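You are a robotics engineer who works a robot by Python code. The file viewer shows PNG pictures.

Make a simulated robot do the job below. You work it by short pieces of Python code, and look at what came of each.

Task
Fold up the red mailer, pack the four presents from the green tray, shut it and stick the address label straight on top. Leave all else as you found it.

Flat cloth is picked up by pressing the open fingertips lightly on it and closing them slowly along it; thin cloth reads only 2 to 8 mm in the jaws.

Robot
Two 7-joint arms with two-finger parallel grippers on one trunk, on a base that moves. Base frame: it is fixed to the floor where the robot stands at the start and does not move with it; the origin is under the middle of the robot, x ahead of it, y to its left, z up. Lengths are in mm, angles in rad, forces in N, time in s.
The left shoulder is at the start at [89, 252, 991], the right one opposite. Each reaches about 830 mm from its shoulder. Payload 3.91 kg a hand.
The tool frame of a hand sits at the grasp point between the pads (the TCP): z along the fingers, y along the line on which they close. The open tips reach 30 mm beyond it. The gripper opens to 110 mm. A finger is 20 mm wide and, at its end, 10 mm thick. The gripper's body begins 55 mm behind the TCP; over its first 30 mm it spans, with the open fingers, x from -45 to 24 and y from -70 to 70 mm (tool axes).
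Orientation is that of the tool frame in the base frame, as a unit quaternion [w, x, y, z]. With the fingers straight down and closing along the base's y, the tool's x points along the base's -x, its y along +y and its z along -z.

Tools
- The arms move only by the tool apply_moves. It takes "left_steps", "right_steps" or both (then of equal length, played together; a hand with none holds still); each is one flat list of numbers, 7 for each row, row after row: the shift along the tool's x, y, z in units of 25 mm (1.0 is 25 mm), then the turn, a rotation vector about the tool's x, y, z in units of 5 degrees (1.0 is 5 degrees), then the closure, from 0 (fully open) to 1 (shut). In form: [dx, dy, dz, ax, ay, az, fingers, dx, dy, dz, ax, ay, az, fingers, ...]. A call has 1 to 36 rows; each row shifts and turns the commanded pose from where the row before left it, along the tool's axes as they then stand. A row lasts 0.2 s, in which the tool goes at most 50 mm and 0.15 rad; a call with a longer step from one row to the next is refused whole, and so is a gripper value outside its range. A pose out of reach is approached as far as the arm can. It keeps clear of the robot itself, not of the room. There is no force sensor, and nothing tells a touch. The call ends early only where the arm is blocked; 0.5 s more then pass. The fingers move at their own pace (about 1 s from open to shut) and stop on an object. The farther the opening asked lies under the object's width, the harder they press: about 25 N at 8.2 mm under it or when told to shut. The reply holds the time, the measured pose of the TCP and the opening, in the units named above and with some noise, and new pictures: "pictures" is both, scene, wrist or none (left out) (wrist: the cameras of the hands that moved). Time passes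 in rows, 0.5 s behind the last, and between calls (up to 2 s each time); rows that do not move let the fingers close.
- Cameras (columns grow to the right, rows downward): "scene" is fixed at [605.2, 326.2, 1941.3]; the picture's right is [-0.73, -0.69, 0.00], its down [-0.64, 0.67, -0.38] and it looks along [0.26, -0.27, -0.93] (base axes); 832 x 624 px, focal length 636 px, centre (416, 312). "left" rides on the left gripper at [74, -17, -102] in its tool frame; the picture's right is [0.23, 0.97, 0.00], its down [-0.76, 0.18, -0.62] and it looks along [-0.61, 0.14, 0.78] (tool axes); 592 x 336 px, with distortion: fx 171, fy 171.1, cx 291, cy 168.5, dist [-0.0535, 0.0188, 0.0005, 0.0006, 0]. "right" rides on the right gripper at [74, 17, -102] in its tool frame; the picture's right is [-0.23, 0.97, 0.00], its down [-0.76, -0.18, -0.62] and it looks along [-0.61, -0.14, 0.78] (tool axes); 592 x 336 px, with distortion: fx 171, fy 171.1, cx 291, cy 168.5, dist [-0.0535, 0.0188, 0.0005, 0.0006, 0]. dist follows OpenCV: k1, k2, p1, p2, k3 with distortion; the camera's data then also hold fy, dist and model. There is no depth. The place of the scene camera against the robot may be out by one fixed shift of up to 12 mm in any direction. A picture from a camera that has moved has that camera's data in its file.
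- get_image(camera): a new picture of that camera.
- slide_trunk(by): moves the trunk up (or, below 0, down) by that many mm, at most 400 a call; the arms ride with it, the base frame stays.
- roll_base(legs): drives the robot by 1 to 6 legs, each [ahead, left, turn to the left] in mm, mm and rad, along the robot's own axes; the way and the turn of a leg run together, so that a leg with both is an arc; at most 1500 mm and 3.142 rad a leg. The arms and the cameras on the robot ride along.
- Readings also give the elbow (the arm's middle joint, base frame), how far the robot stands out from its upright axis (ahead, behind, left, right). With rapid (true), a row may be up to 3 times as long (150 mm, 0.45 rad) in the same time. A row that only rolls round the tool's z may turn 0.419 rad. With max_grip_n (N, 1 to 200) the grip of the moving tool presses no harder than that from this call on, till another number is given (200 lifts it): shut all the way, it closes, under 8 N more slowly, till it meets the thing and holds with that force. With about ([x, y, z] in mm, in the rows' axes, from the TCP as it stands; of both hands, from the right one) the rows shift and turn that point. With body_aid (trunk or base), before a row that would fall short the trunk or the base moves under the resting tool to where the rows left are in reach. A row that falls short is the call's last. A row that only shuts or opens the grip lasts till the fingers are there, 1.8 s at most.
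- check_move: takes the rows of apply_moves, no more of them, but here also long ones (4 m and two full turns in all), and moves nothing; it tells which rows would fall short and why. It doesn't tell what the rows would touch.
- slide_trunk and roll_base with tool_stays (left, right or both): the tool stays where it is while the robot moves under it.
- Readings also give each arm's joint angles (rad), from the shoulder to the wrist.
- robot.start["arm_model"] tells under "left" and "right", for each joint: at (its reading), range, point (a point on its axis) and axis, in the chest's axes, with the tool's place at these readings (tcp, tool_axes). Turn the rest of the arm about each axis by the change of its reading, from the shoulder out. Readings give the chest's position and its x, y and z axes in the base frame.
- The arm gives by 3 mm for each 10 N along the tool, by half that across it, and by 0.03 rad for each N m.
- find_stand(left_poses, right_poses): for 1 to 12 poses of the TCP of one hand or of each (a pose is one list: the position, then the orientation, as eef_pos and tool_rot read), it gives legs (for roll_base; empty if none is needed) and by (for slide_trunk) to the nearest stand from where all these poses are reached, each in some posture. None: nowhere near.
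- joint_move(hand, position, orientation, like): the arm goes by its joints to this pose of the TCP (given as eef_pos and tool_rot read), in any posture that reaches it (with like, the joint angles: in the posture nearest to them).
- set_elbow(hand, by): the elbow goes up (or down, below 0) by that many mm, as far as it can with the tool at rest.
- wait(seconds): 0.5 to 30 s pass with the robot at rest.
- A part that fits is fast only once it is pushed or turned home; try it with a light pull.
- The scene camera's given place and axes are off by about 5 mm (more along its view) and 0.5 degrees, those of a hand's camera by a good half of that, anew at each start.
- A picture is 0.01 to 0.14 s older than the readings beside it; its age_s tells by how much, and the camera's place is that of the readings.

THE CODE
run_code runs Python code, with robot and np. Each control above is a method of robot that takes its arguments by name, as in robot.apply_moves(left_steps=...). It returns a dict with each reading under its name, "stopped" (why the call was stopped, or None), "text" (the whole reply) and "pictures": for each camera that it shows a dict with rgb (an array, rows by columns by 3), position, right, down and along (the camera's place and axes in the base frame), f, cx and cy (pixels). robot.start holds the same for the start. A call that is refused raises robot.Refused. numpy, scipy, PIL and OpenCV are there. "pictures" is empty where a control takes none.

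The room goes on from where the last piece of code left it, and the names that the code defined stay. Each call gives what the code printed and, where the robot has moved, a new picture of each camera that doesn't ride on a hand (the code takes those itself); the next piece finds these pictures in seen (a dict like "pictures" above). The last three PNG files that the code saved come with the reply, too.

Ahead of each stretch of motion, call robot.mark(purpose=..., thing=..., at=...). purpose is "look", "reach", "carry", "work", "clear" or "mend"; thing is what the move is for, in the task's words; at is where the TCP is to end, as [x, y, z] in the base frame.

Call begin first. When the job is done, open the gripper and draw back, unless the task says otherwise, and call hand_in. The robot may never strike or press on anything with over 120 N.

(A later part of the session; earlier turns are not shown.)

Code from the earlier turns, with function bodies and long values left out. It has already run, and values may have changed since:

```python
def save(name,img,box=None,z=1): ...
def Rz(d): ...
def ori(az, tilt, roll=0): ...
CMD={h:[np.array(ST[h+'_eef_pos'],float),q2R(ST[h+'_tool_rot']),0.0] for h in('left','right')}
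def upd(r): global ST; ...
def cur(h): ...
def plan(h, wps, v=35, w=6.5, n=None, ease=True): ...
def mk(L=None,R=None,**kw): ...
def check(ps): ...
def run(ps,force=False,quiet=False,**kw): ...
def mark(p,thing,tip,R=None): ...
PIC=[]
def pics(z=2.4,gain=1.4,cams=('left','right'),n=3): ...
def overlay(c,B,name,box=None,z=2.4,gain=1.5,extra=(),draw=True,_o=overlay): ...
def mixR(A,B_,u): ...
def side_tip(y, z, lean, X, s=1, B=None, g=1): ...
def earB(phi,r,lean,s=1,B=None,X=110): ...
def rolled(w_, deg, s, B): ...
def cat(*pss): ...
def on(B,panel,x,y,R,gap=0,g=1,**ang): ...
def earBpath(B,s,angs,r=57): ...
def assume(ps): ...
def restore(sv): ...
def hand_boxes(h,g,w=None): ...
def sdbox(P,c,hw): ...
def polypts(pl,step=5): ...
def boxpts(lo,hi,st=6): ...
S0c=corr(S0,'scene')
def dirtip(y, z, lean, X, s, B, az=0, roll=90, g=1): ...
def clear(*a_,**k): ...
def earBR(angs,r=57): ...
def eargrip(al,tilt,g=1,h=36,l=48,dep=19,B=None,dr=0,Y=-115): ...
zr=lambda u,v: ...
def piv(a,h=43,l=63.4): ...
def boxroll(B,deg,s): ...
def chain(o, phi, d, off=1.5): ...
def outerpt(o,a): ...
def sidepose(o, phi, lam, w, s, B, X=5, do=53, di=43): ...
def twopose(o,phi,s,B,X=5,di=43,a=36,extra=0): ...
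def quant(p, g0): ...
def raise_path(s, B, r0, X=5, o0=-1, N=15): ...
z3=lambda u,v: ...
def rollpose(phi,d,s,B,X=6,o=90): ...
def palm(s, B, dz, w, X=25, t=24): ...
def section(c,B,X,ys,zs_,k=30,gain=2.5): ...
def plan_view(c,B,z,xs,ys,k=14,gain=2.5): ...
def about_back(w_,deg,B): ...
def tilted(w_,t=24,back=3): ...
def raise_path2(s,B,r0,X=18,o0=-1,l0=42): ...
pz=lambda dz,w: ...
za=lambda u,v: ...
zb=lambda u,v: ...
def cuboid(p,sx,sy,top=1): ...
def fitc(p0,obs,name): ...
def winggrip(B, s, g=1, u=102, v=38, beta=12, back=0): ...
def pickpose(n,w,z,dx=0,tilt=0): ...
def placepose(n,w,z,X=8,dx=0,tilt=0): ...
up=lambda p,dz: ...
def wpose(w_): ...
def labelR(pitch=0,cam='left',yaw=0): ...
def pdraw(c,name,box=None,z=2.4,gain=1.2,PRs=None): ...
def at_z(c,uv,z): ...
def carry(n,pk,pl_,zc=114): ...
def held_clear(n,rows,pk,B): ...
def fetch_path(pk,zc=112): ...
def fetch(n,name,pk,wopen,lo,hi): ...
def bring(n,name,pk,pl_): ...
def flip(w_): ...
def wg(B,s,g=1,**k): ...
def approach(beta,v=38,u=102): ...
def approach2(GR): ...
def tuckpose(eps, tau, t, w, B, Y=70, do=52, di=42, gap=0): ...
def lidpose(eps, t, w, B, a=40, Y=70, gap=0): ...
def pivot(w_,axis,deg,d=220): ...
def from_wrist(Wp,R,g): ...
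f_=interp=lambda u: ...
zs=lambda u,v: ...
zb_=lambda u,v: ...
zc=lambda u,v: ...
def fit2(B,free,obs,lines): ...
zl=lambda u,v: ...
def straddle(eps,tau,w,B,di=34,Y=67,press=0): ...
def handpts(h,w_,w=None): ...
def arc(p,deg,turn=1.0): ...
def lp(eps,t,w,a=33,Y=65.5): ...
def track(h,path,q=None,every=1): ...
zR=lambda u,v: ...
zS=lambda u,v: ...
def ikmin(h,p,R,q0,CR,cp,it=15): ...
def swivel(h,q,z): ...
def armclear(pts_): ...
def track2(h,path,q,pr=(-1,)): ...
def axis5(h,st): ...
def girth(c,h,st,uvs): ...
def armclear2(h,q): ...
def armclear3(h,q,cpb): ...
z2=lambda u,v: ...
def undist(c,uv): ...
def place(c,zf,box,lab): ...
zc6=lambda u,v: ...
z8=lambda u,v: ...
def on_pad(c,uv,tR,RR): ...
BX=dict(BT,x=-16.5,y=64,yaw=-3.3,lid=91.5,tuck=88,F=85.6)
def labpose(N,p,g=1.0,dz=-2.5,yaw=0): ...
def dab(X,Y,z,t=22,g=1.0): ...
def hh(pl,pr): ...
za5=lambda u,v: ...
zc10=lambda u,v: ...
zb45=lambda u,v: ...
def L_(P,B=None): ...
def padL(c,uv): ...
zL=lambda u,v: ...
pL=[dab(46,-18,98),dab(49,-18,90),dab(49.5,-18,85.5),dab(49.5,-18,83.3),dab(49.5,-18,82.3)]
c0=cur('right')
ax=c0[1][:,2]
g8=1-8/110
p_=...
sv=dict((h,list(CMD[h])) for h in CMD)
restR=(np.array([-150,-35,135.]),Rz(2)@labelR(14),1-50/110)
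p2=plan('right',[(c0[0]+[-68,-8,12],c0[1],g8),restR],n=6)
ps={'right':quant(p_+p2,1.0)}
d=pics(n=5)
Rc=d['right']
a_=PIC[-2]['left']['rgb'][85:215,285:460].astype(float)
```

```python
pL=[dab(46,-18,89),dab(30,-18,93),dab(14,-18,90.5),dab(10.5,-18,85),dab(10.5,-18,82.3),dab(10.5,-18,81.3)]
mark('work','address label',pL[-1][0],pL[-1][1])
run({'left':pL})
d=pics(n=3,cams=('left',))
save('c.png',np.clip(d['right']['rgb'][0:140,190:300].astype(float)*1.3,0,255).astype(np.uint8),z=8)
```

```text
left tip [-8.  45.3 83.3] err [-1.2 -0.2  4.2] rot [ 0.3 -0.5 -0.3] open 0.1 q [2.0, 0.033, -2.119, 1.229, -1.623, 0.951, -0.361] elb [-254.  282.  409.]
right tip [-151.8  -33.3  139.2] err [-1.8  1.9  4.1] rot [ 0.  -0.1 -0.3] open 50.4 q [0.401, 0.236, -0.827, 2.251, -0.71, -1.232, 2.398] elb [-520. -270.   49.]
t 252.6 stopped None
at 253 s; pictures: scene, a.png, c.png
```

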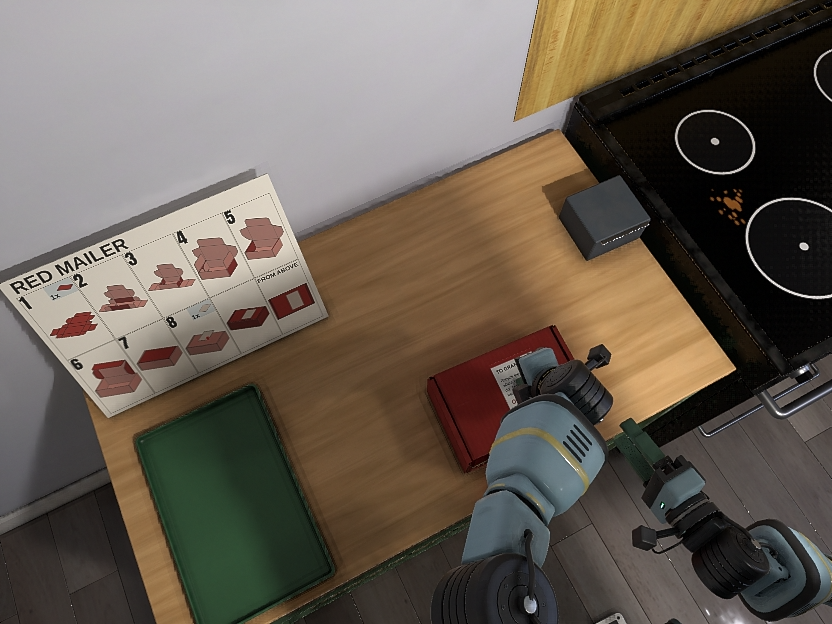

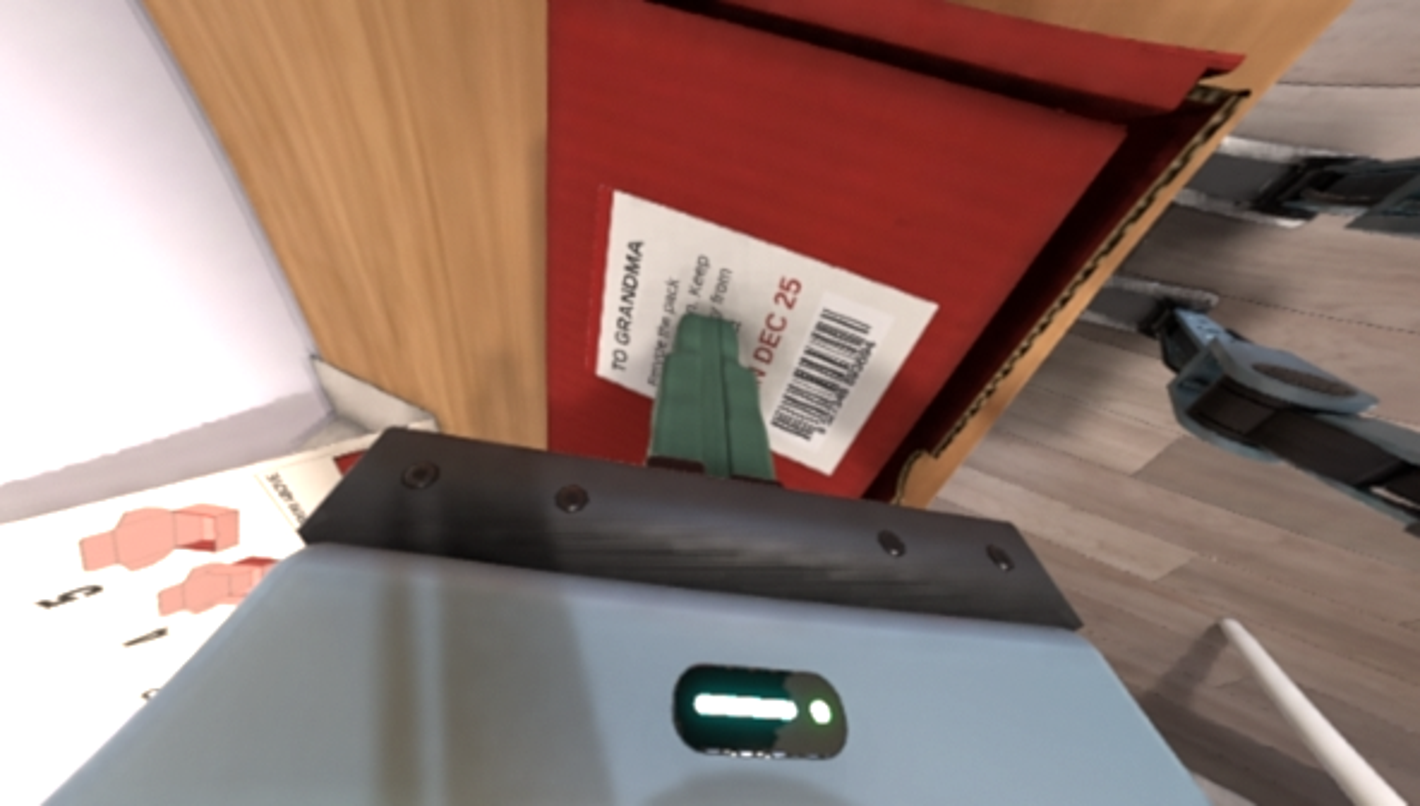

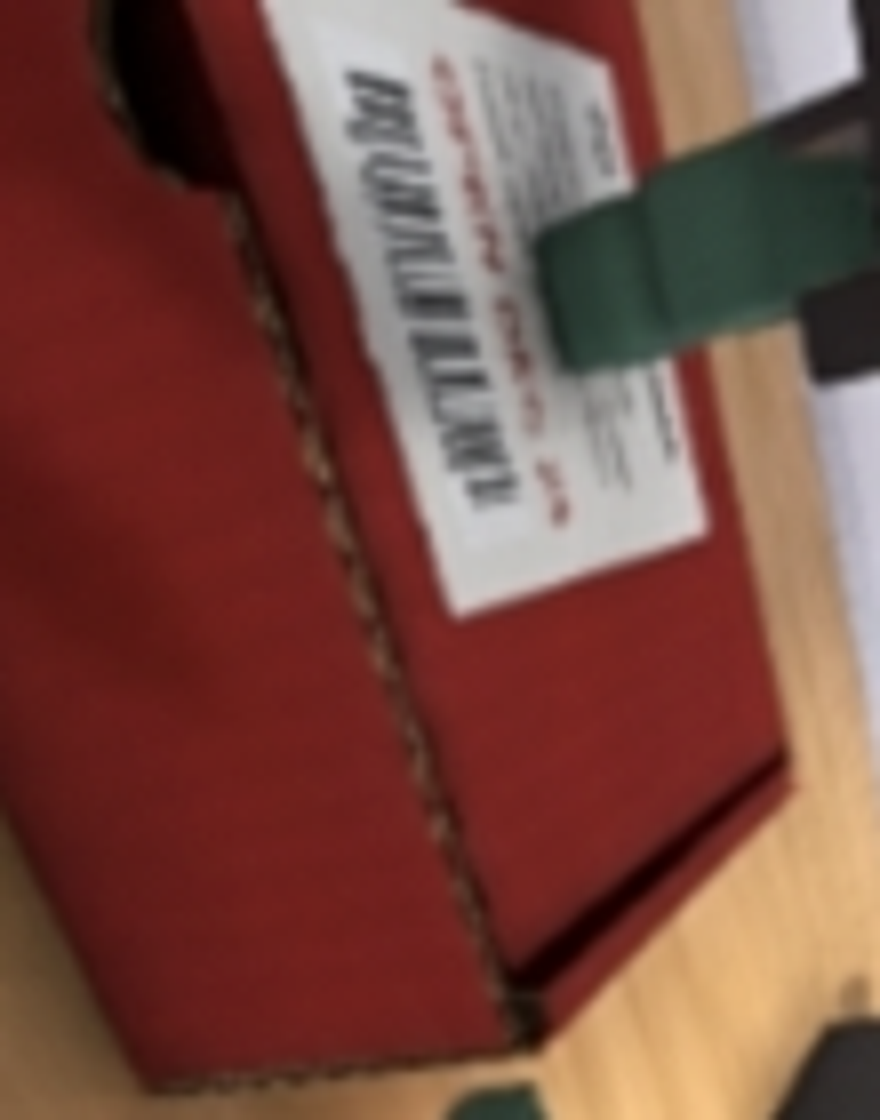

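```python
pL=[dab(7,-18,88),dab(-9,-18,92),dab(-24,-18,89.5),dab(-27.5,-18,84),dab(-27.5,-18,81.3),dab(-27.5,-18,80.2)]
print(hh(pL[-1],cur('right')))
mark('work','address label',pL[-1][0],pL[-1][1])
run({'left':pL})
d=pics(n=3,cams=('left',))
save('c.png',np.clip(d['right']['rgb'][0:140,190:300].astype(float)*1.3,0,255).astype(np.uint8),z=8)
```

```text
47.0
left tip [-46.   45.8  82.8] err [-1.2 -1.8  4.8] rot [ 0.1 -0.6 -0.4] open 0.1 q [2.049, 0.075, -2.14, 1.422, -1.696, 0.949, -0.197] elb [-258.  296.  422.]
right tip [-151.9  -33.4  139.2] err [-1.9  1.7  4.1] rot [ 0.  -0.1 -0.3] open 50.4 q [0.401, 0.236, -0.827, 2.251, -0.71, -1.232, 2.398] elb [-520. -270.   49.]
t 254.0 stopped None
at 254 s; pictures: scene, a.png, c.png
```

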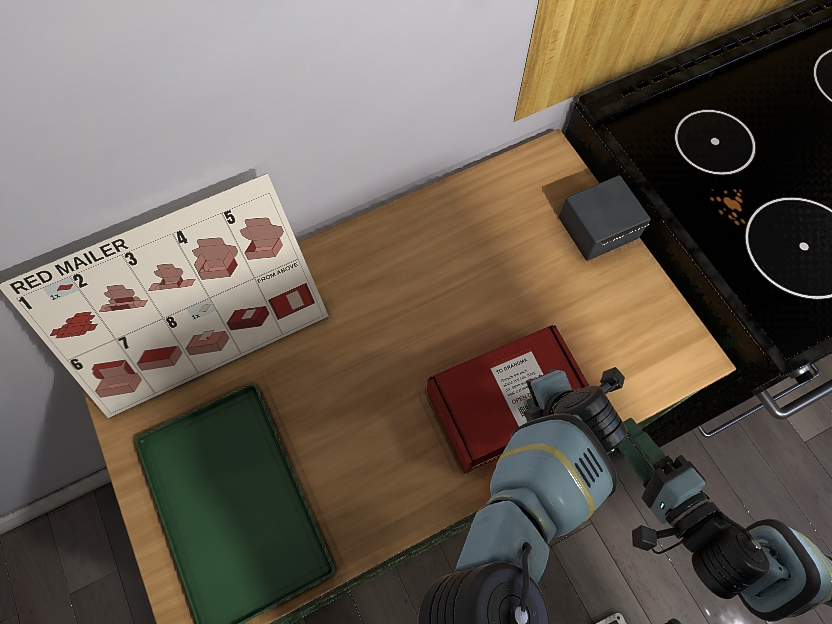

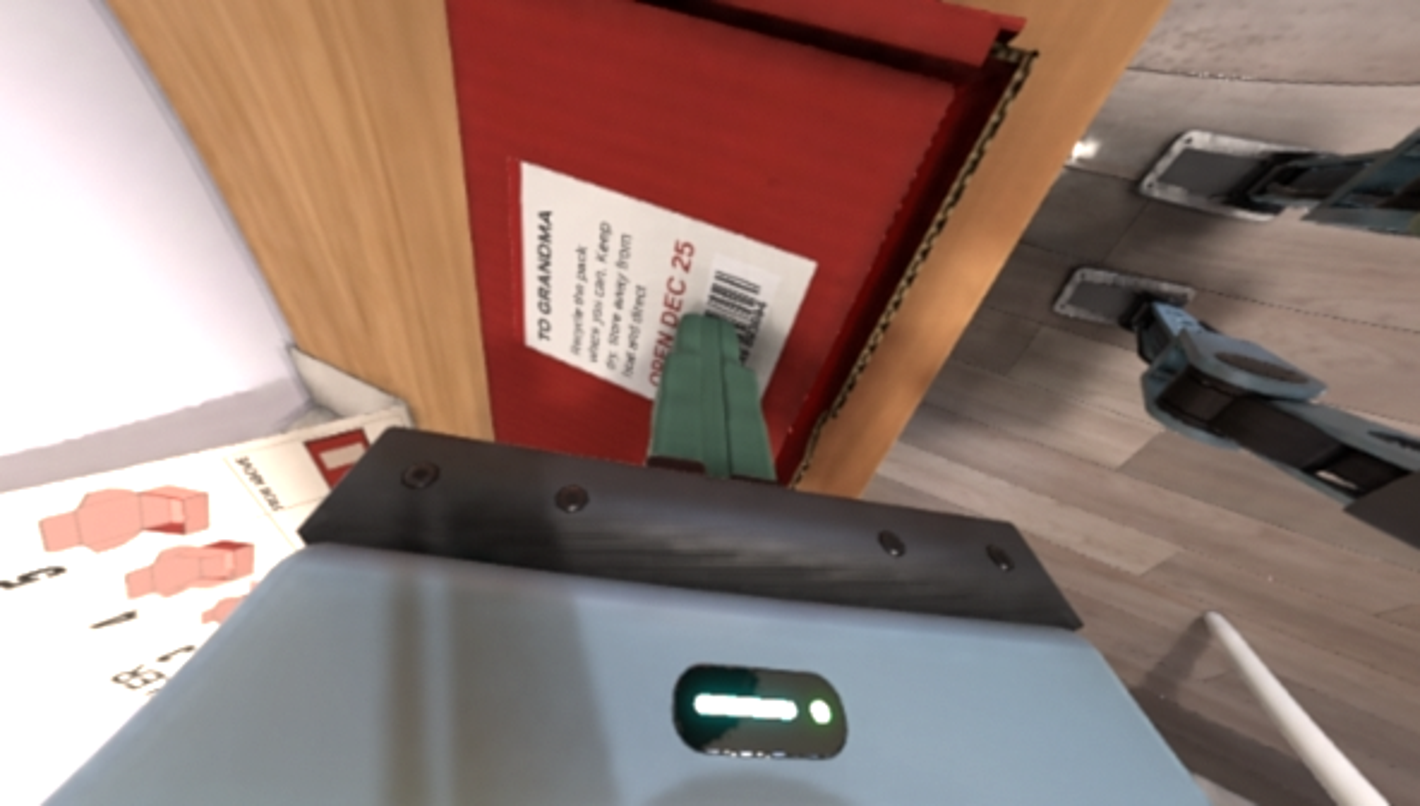

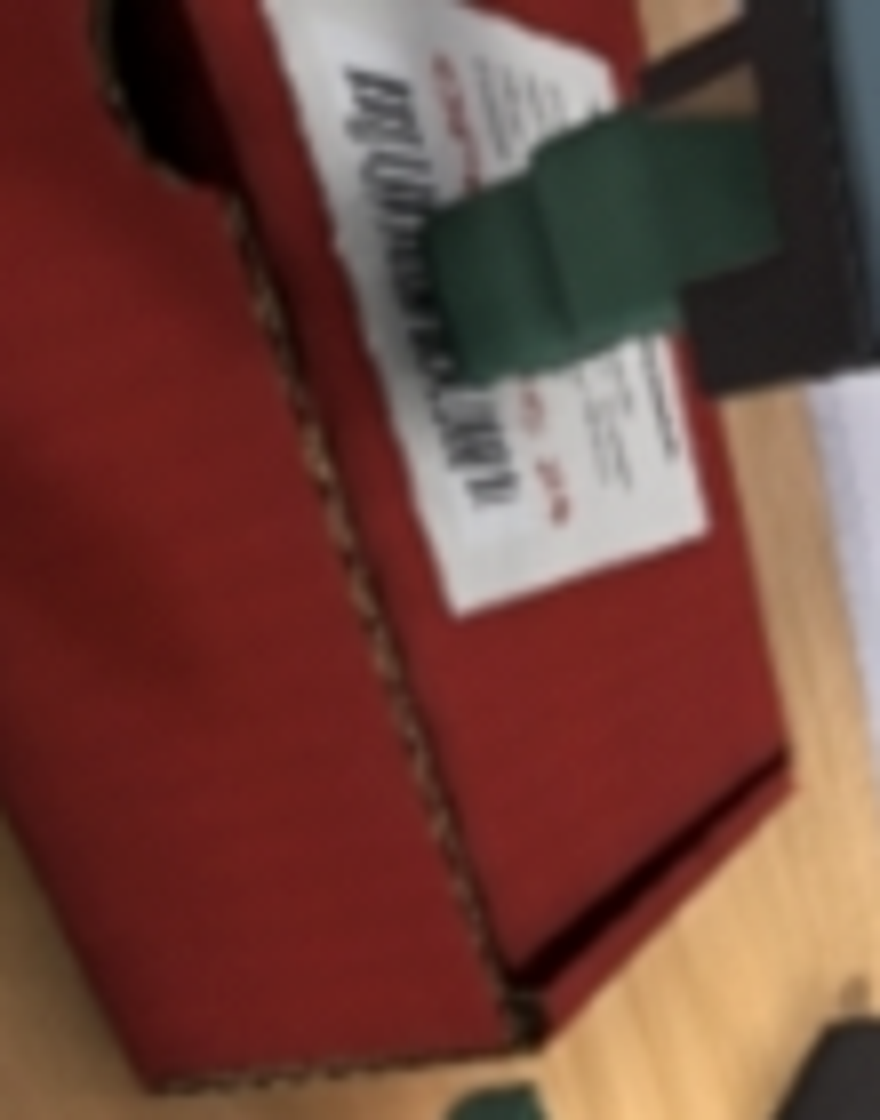

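```python
cL=cur('left');cR=cur('right')
endL=(np.array([-110,240,200.]),ori(-10,30,80),0.0);endR=(np.array([-178,-105,170.]),cR[1],0.0)
wL=[(cL[0]+[-2,2,32],cL[1],1.0),(cL[0]+[-20,70,90],mixR(cL[1],endL[1],.35),.6),endL]
ps=mk(L=wL,R=[endR],v=32,w=6);ps={h:quant(p,cur(h)[2]) for h,p in ps.items()}
print(len(ps['left']),check(ps),min(hh(a,b_) for a,b_ in zip(ps['left'],ps['right'])))
mark('clear','red mailer',endL[0],endL[1])
run(ps)
d=pics(n=6)
save('c.png',np.clip(d['scene']['rgb'][310:490,410:630].astype(float)*1.4,0,255).astype(np.uint8),z=6)
```

```text
10 every row is in reach 57.0
left tip [-110.1  240.2  202. ] err [-0.2  0.2  1.9] rot [ 0.1 -0.3 -0.2] open 109.9 q [2.405, 0.789, -2.175, 2.114, -1.857, 0.979, -0.347] elb [-365.  511.  493.]
right tip [-178.1 -104.   171.6] err [-0.1  0.9  1.5] rot [ 0.1 -0.   0.1] open 110.0 q [0.342, 0.429, -0.705, 2.503, -0.552, -1.286, 2.353] elb [-540. -330.   65.]
t 256.5 stopped None
at 256 s; pictures: scene, a.png, b.png, c.png
```

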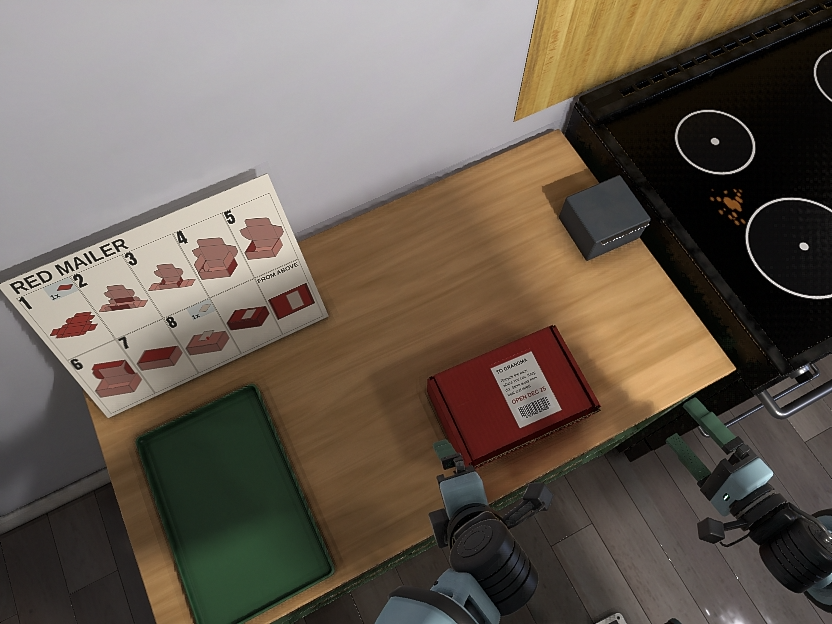

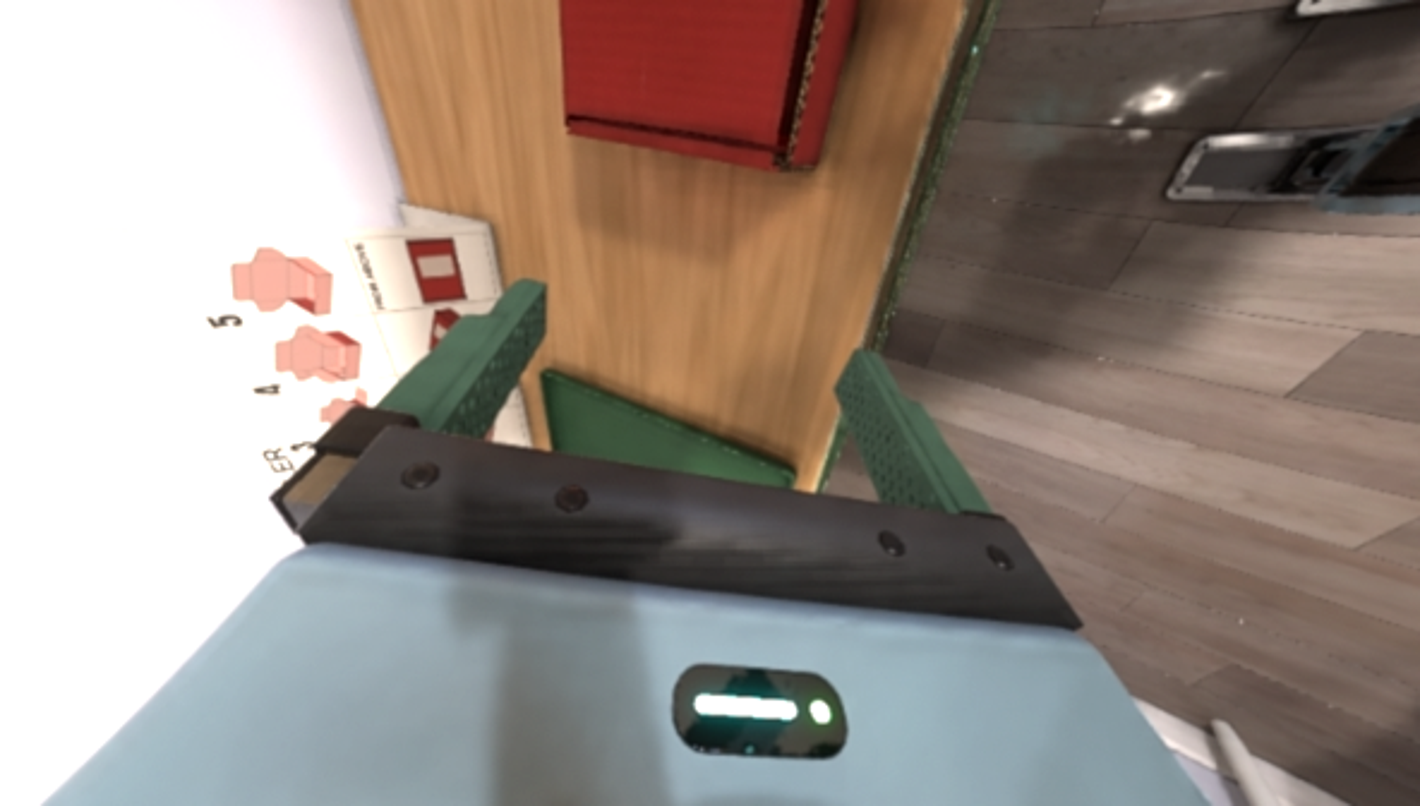

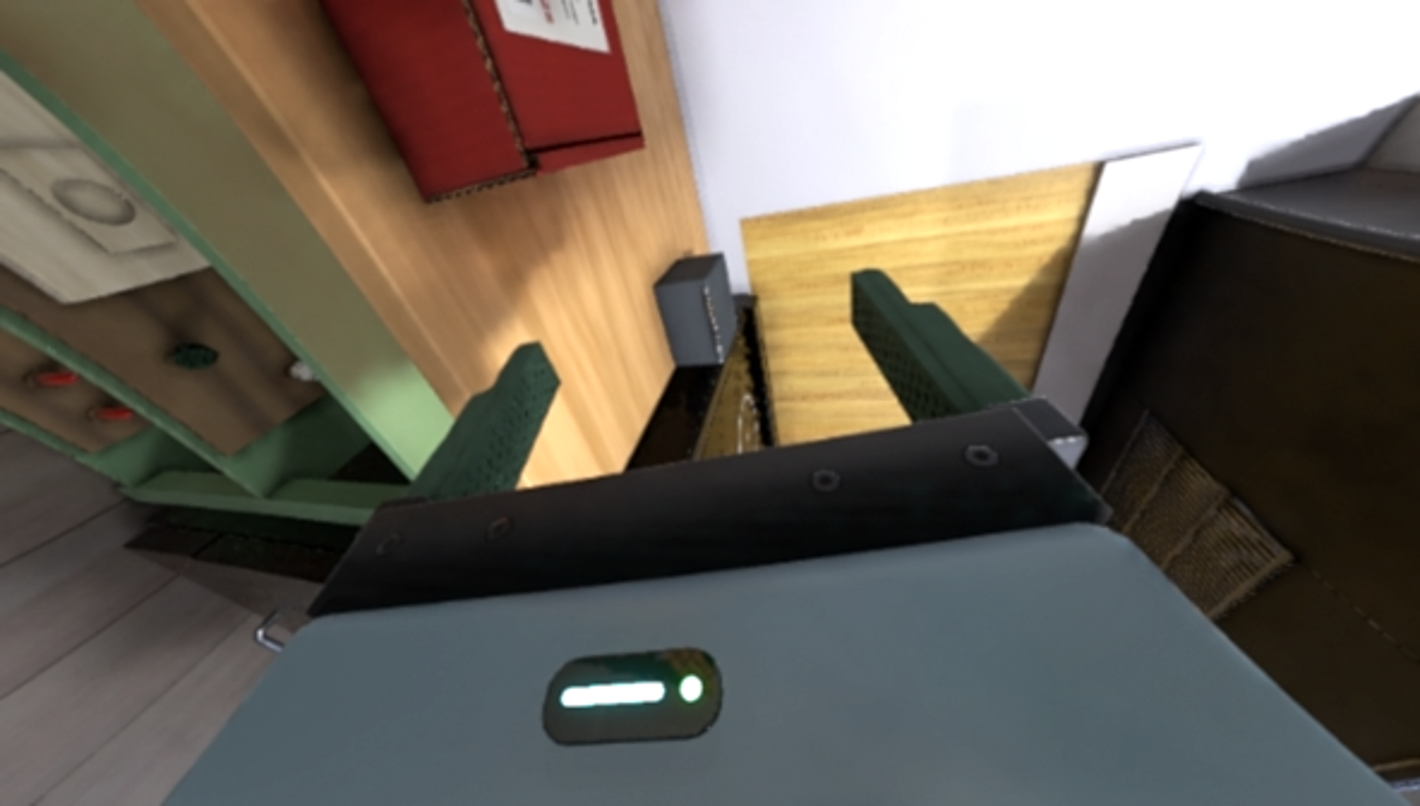

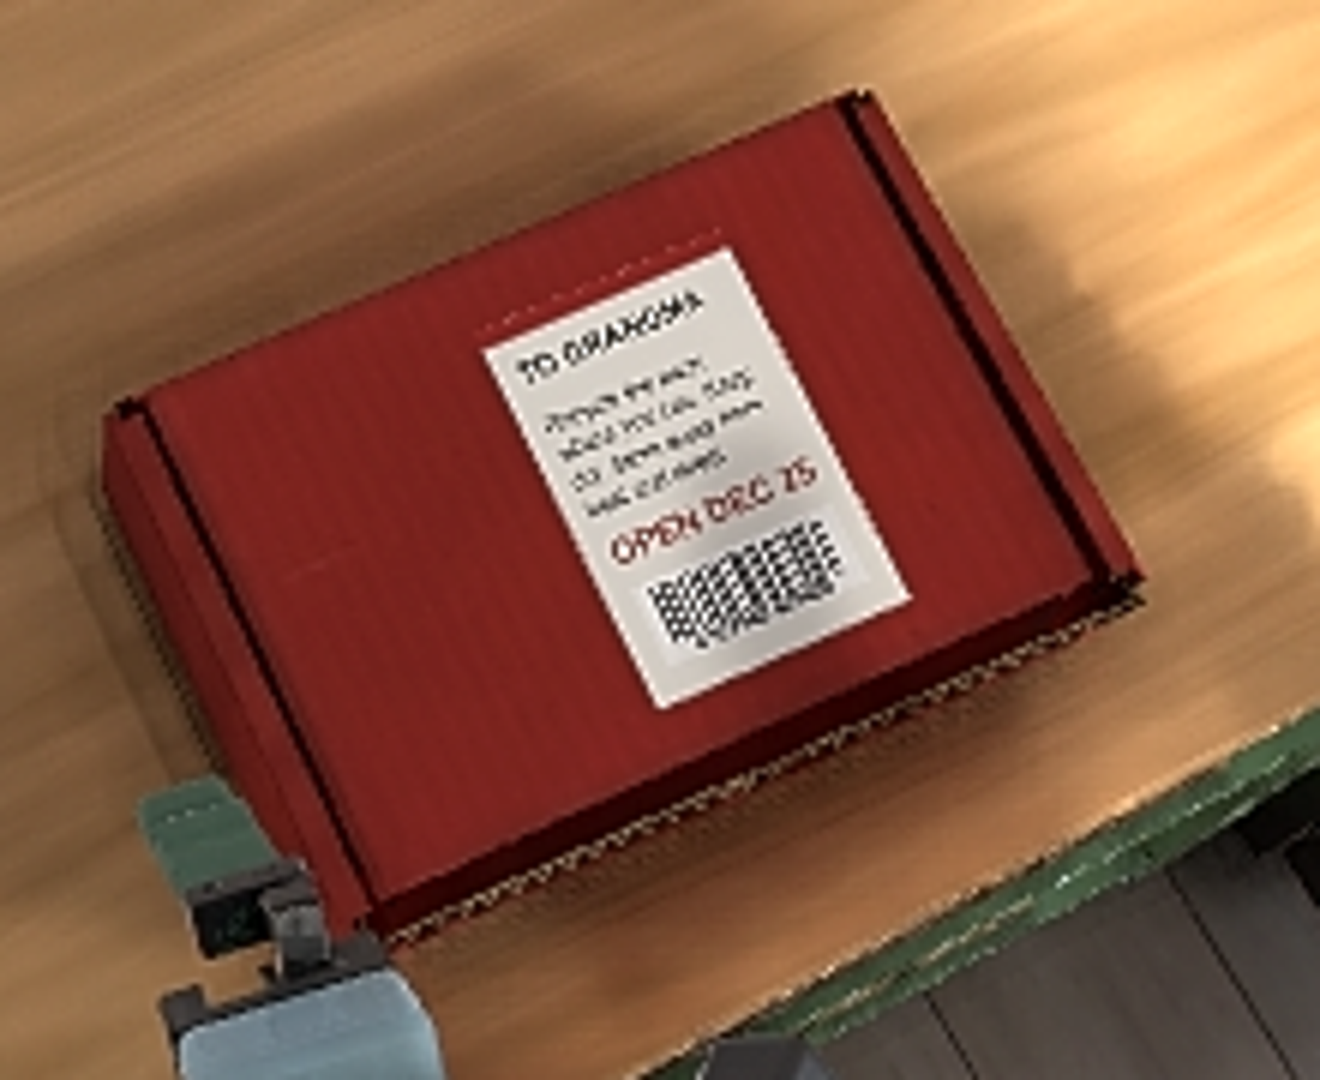

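```python
d0=d
upd(robot.wait(seconds=3))
d=pics(n=6,cams=());S=d['scene']
Lq=np.array([L_(at_z(S,zc6(*p),81)) for p in ((482,350),(729,246),(913,599),(663,711))])
Bq=np.array([L_(at_z(S,zc6(*p),z)) for p,z in (((146,397),81.5),((838,101),81.5),((1090,577),79.5),((386,902),79.5))])
def yaw4(Q):
    a=(Q[0]-Q[1])+(Q[3]-Q[2]);b_=(Q[0]-Q[3])+(Q[1]-Q[2])
    return round(np.degrees(np.arctan2(-a[0],a[1])),2),round(np.degrees(np.arctan2(b_[1],b_[0])),2)
print('label',Lq.round(1).tolist(),yaw4(Lq),'lid',Bq.round(1).tolist(),yaw4(Bq))
for c,sl in (('right',np.s_[0:90,130:280]),('left',np.s_[0:80,220:370]),('scene',np.s_[320:470,425:605])):
    print(c,'change',np.abs(d[c]['rgb'][sl].astype(float)-d0[c]['rgb'][sl]).mean().round(2))
save('a.png',np.clip(.5*S['rgb'].astype(float)+.5*S0c['rgb'],0,255).astype(np.uint8),z=1.8)
overlay(d['right'],BX,'b.png',(120,0,290,100),8,1.4)
overlay(d['left'],BX,'c.png',(220,0,380,90),8,1.4)
```

```text
label [[53.0, 16.4, 81.0], [52.2, -60.5, 81.0], [-57.1, -58.8, 81.0], [-56.9, 17.0, 81.0]] (np.float64(-0.4), np.float64(-0.58)) lid [[78.4, 107.2, 81.5], [78.1, -109.0, 81.5], [-71.0, -106.1, 79.5], [-72.1, 106.4, 79.5]] (np.float64(0.11), np.float64(-0.39))
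right change 4.02
left change 3.04
scene change 0.66
at 259 s; pictures: scene, a.png, b.png, c.png
```

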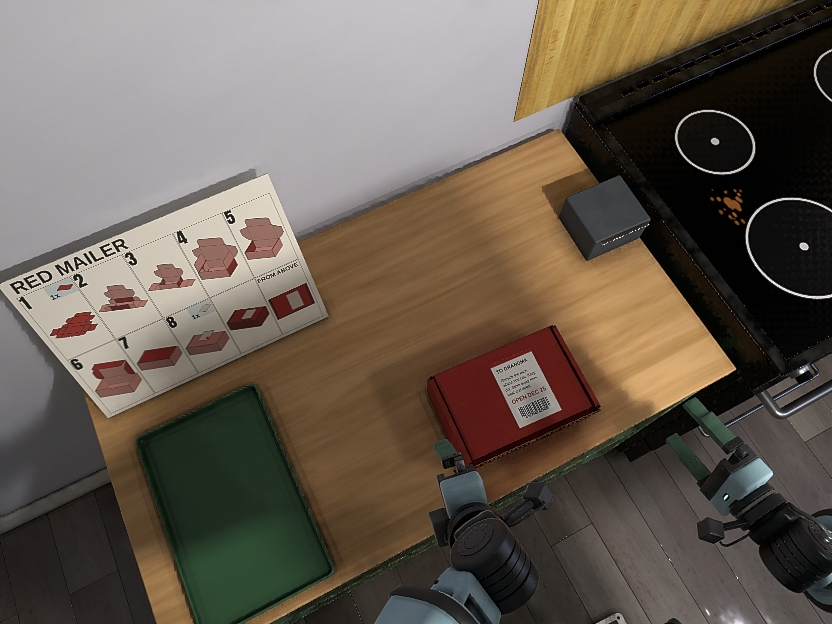

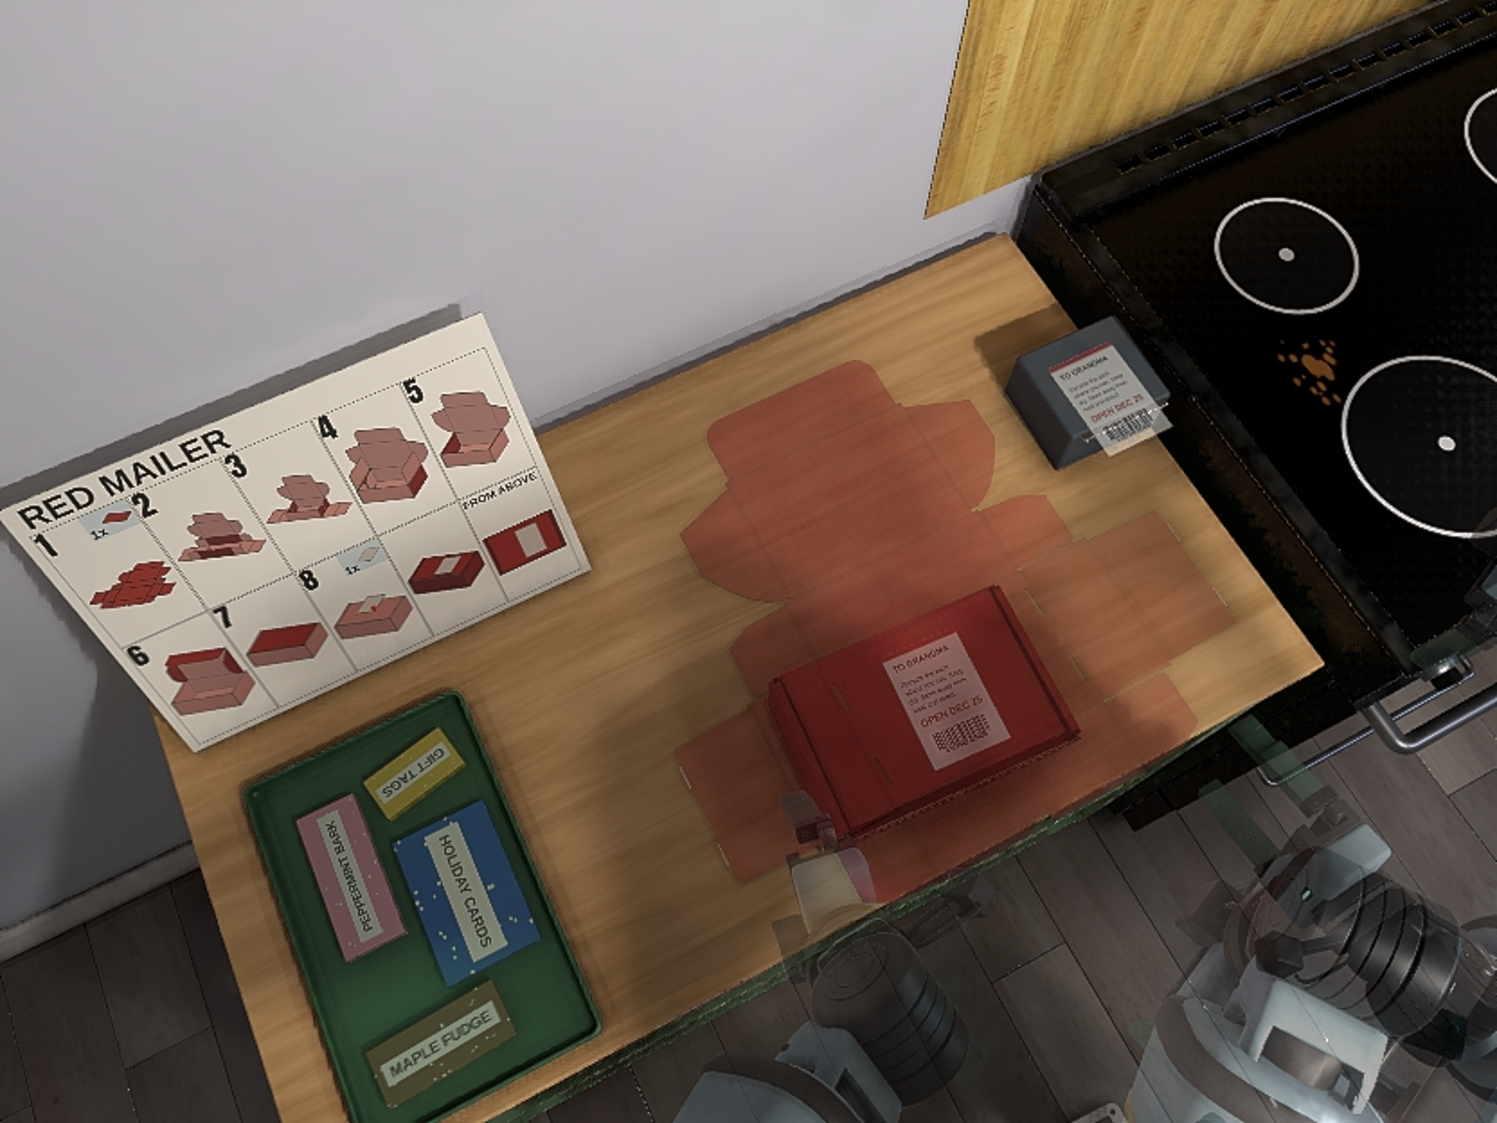

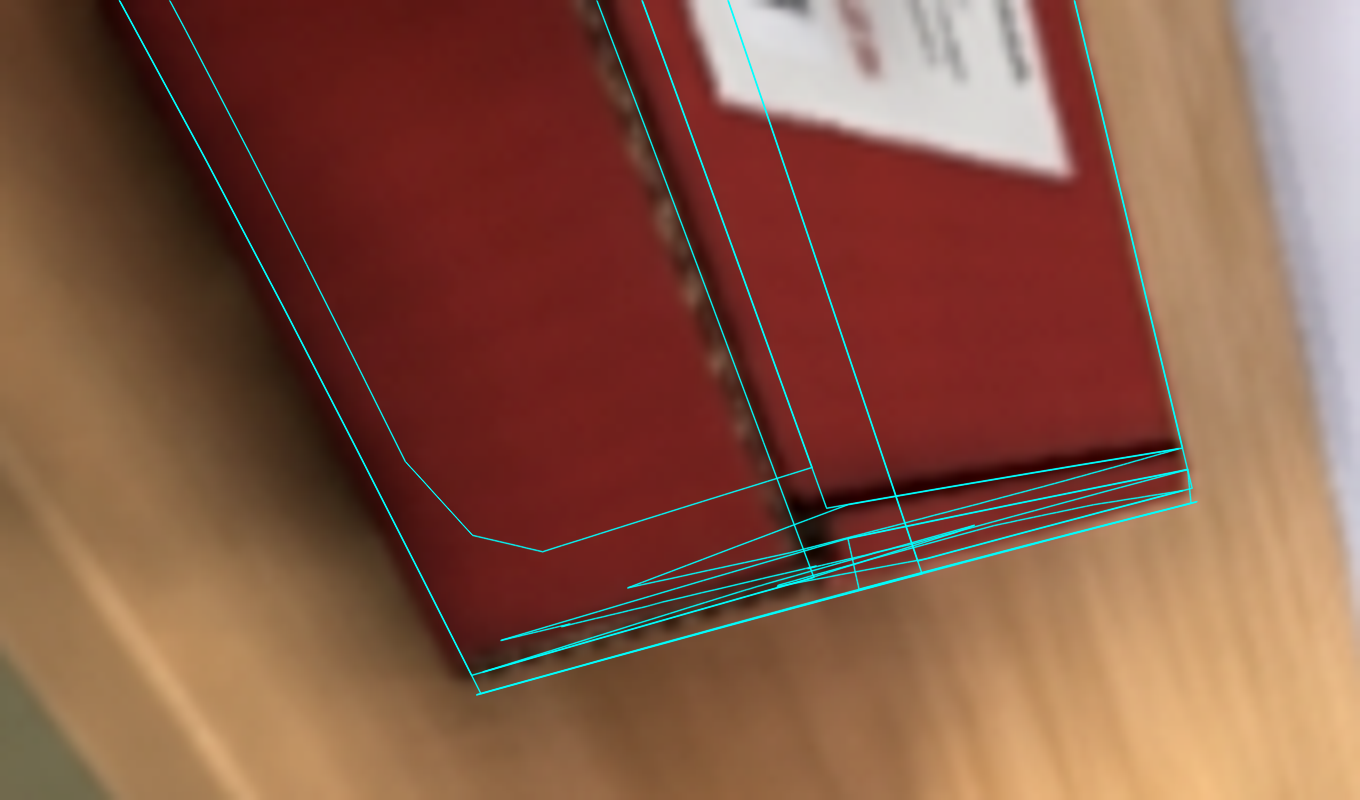

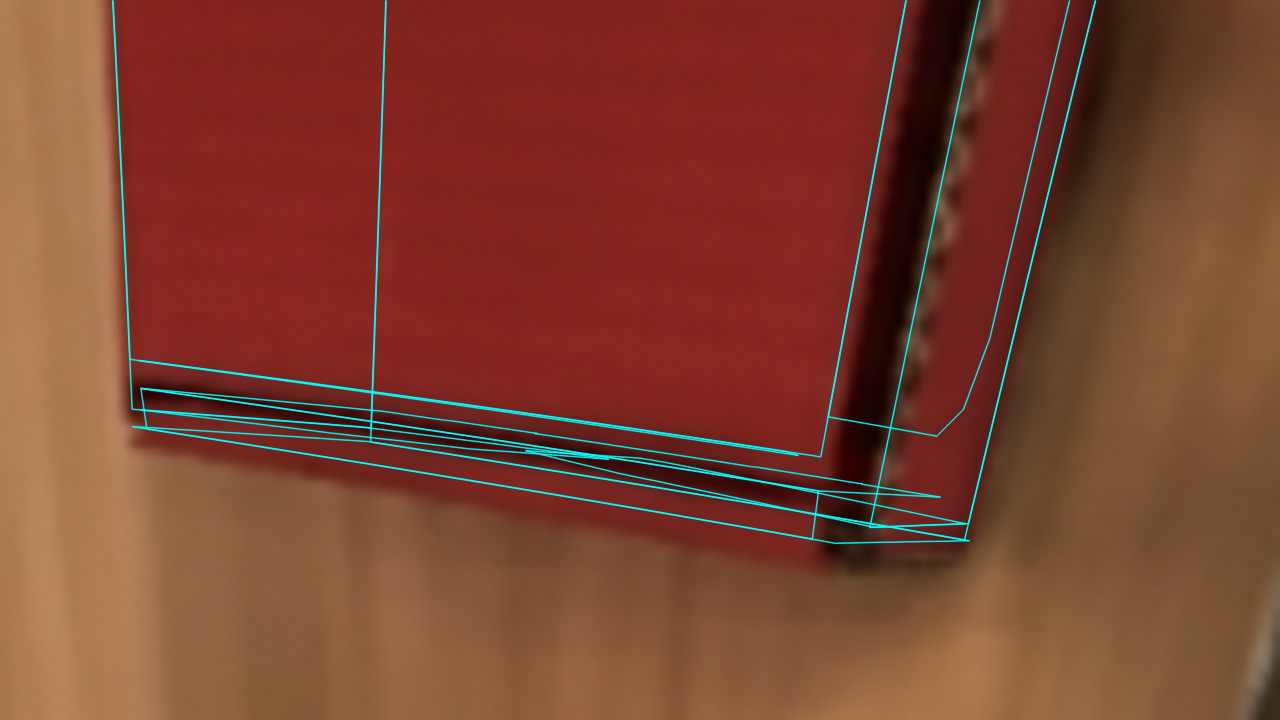

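Request:
hand_in()

```text
Handed in.
```

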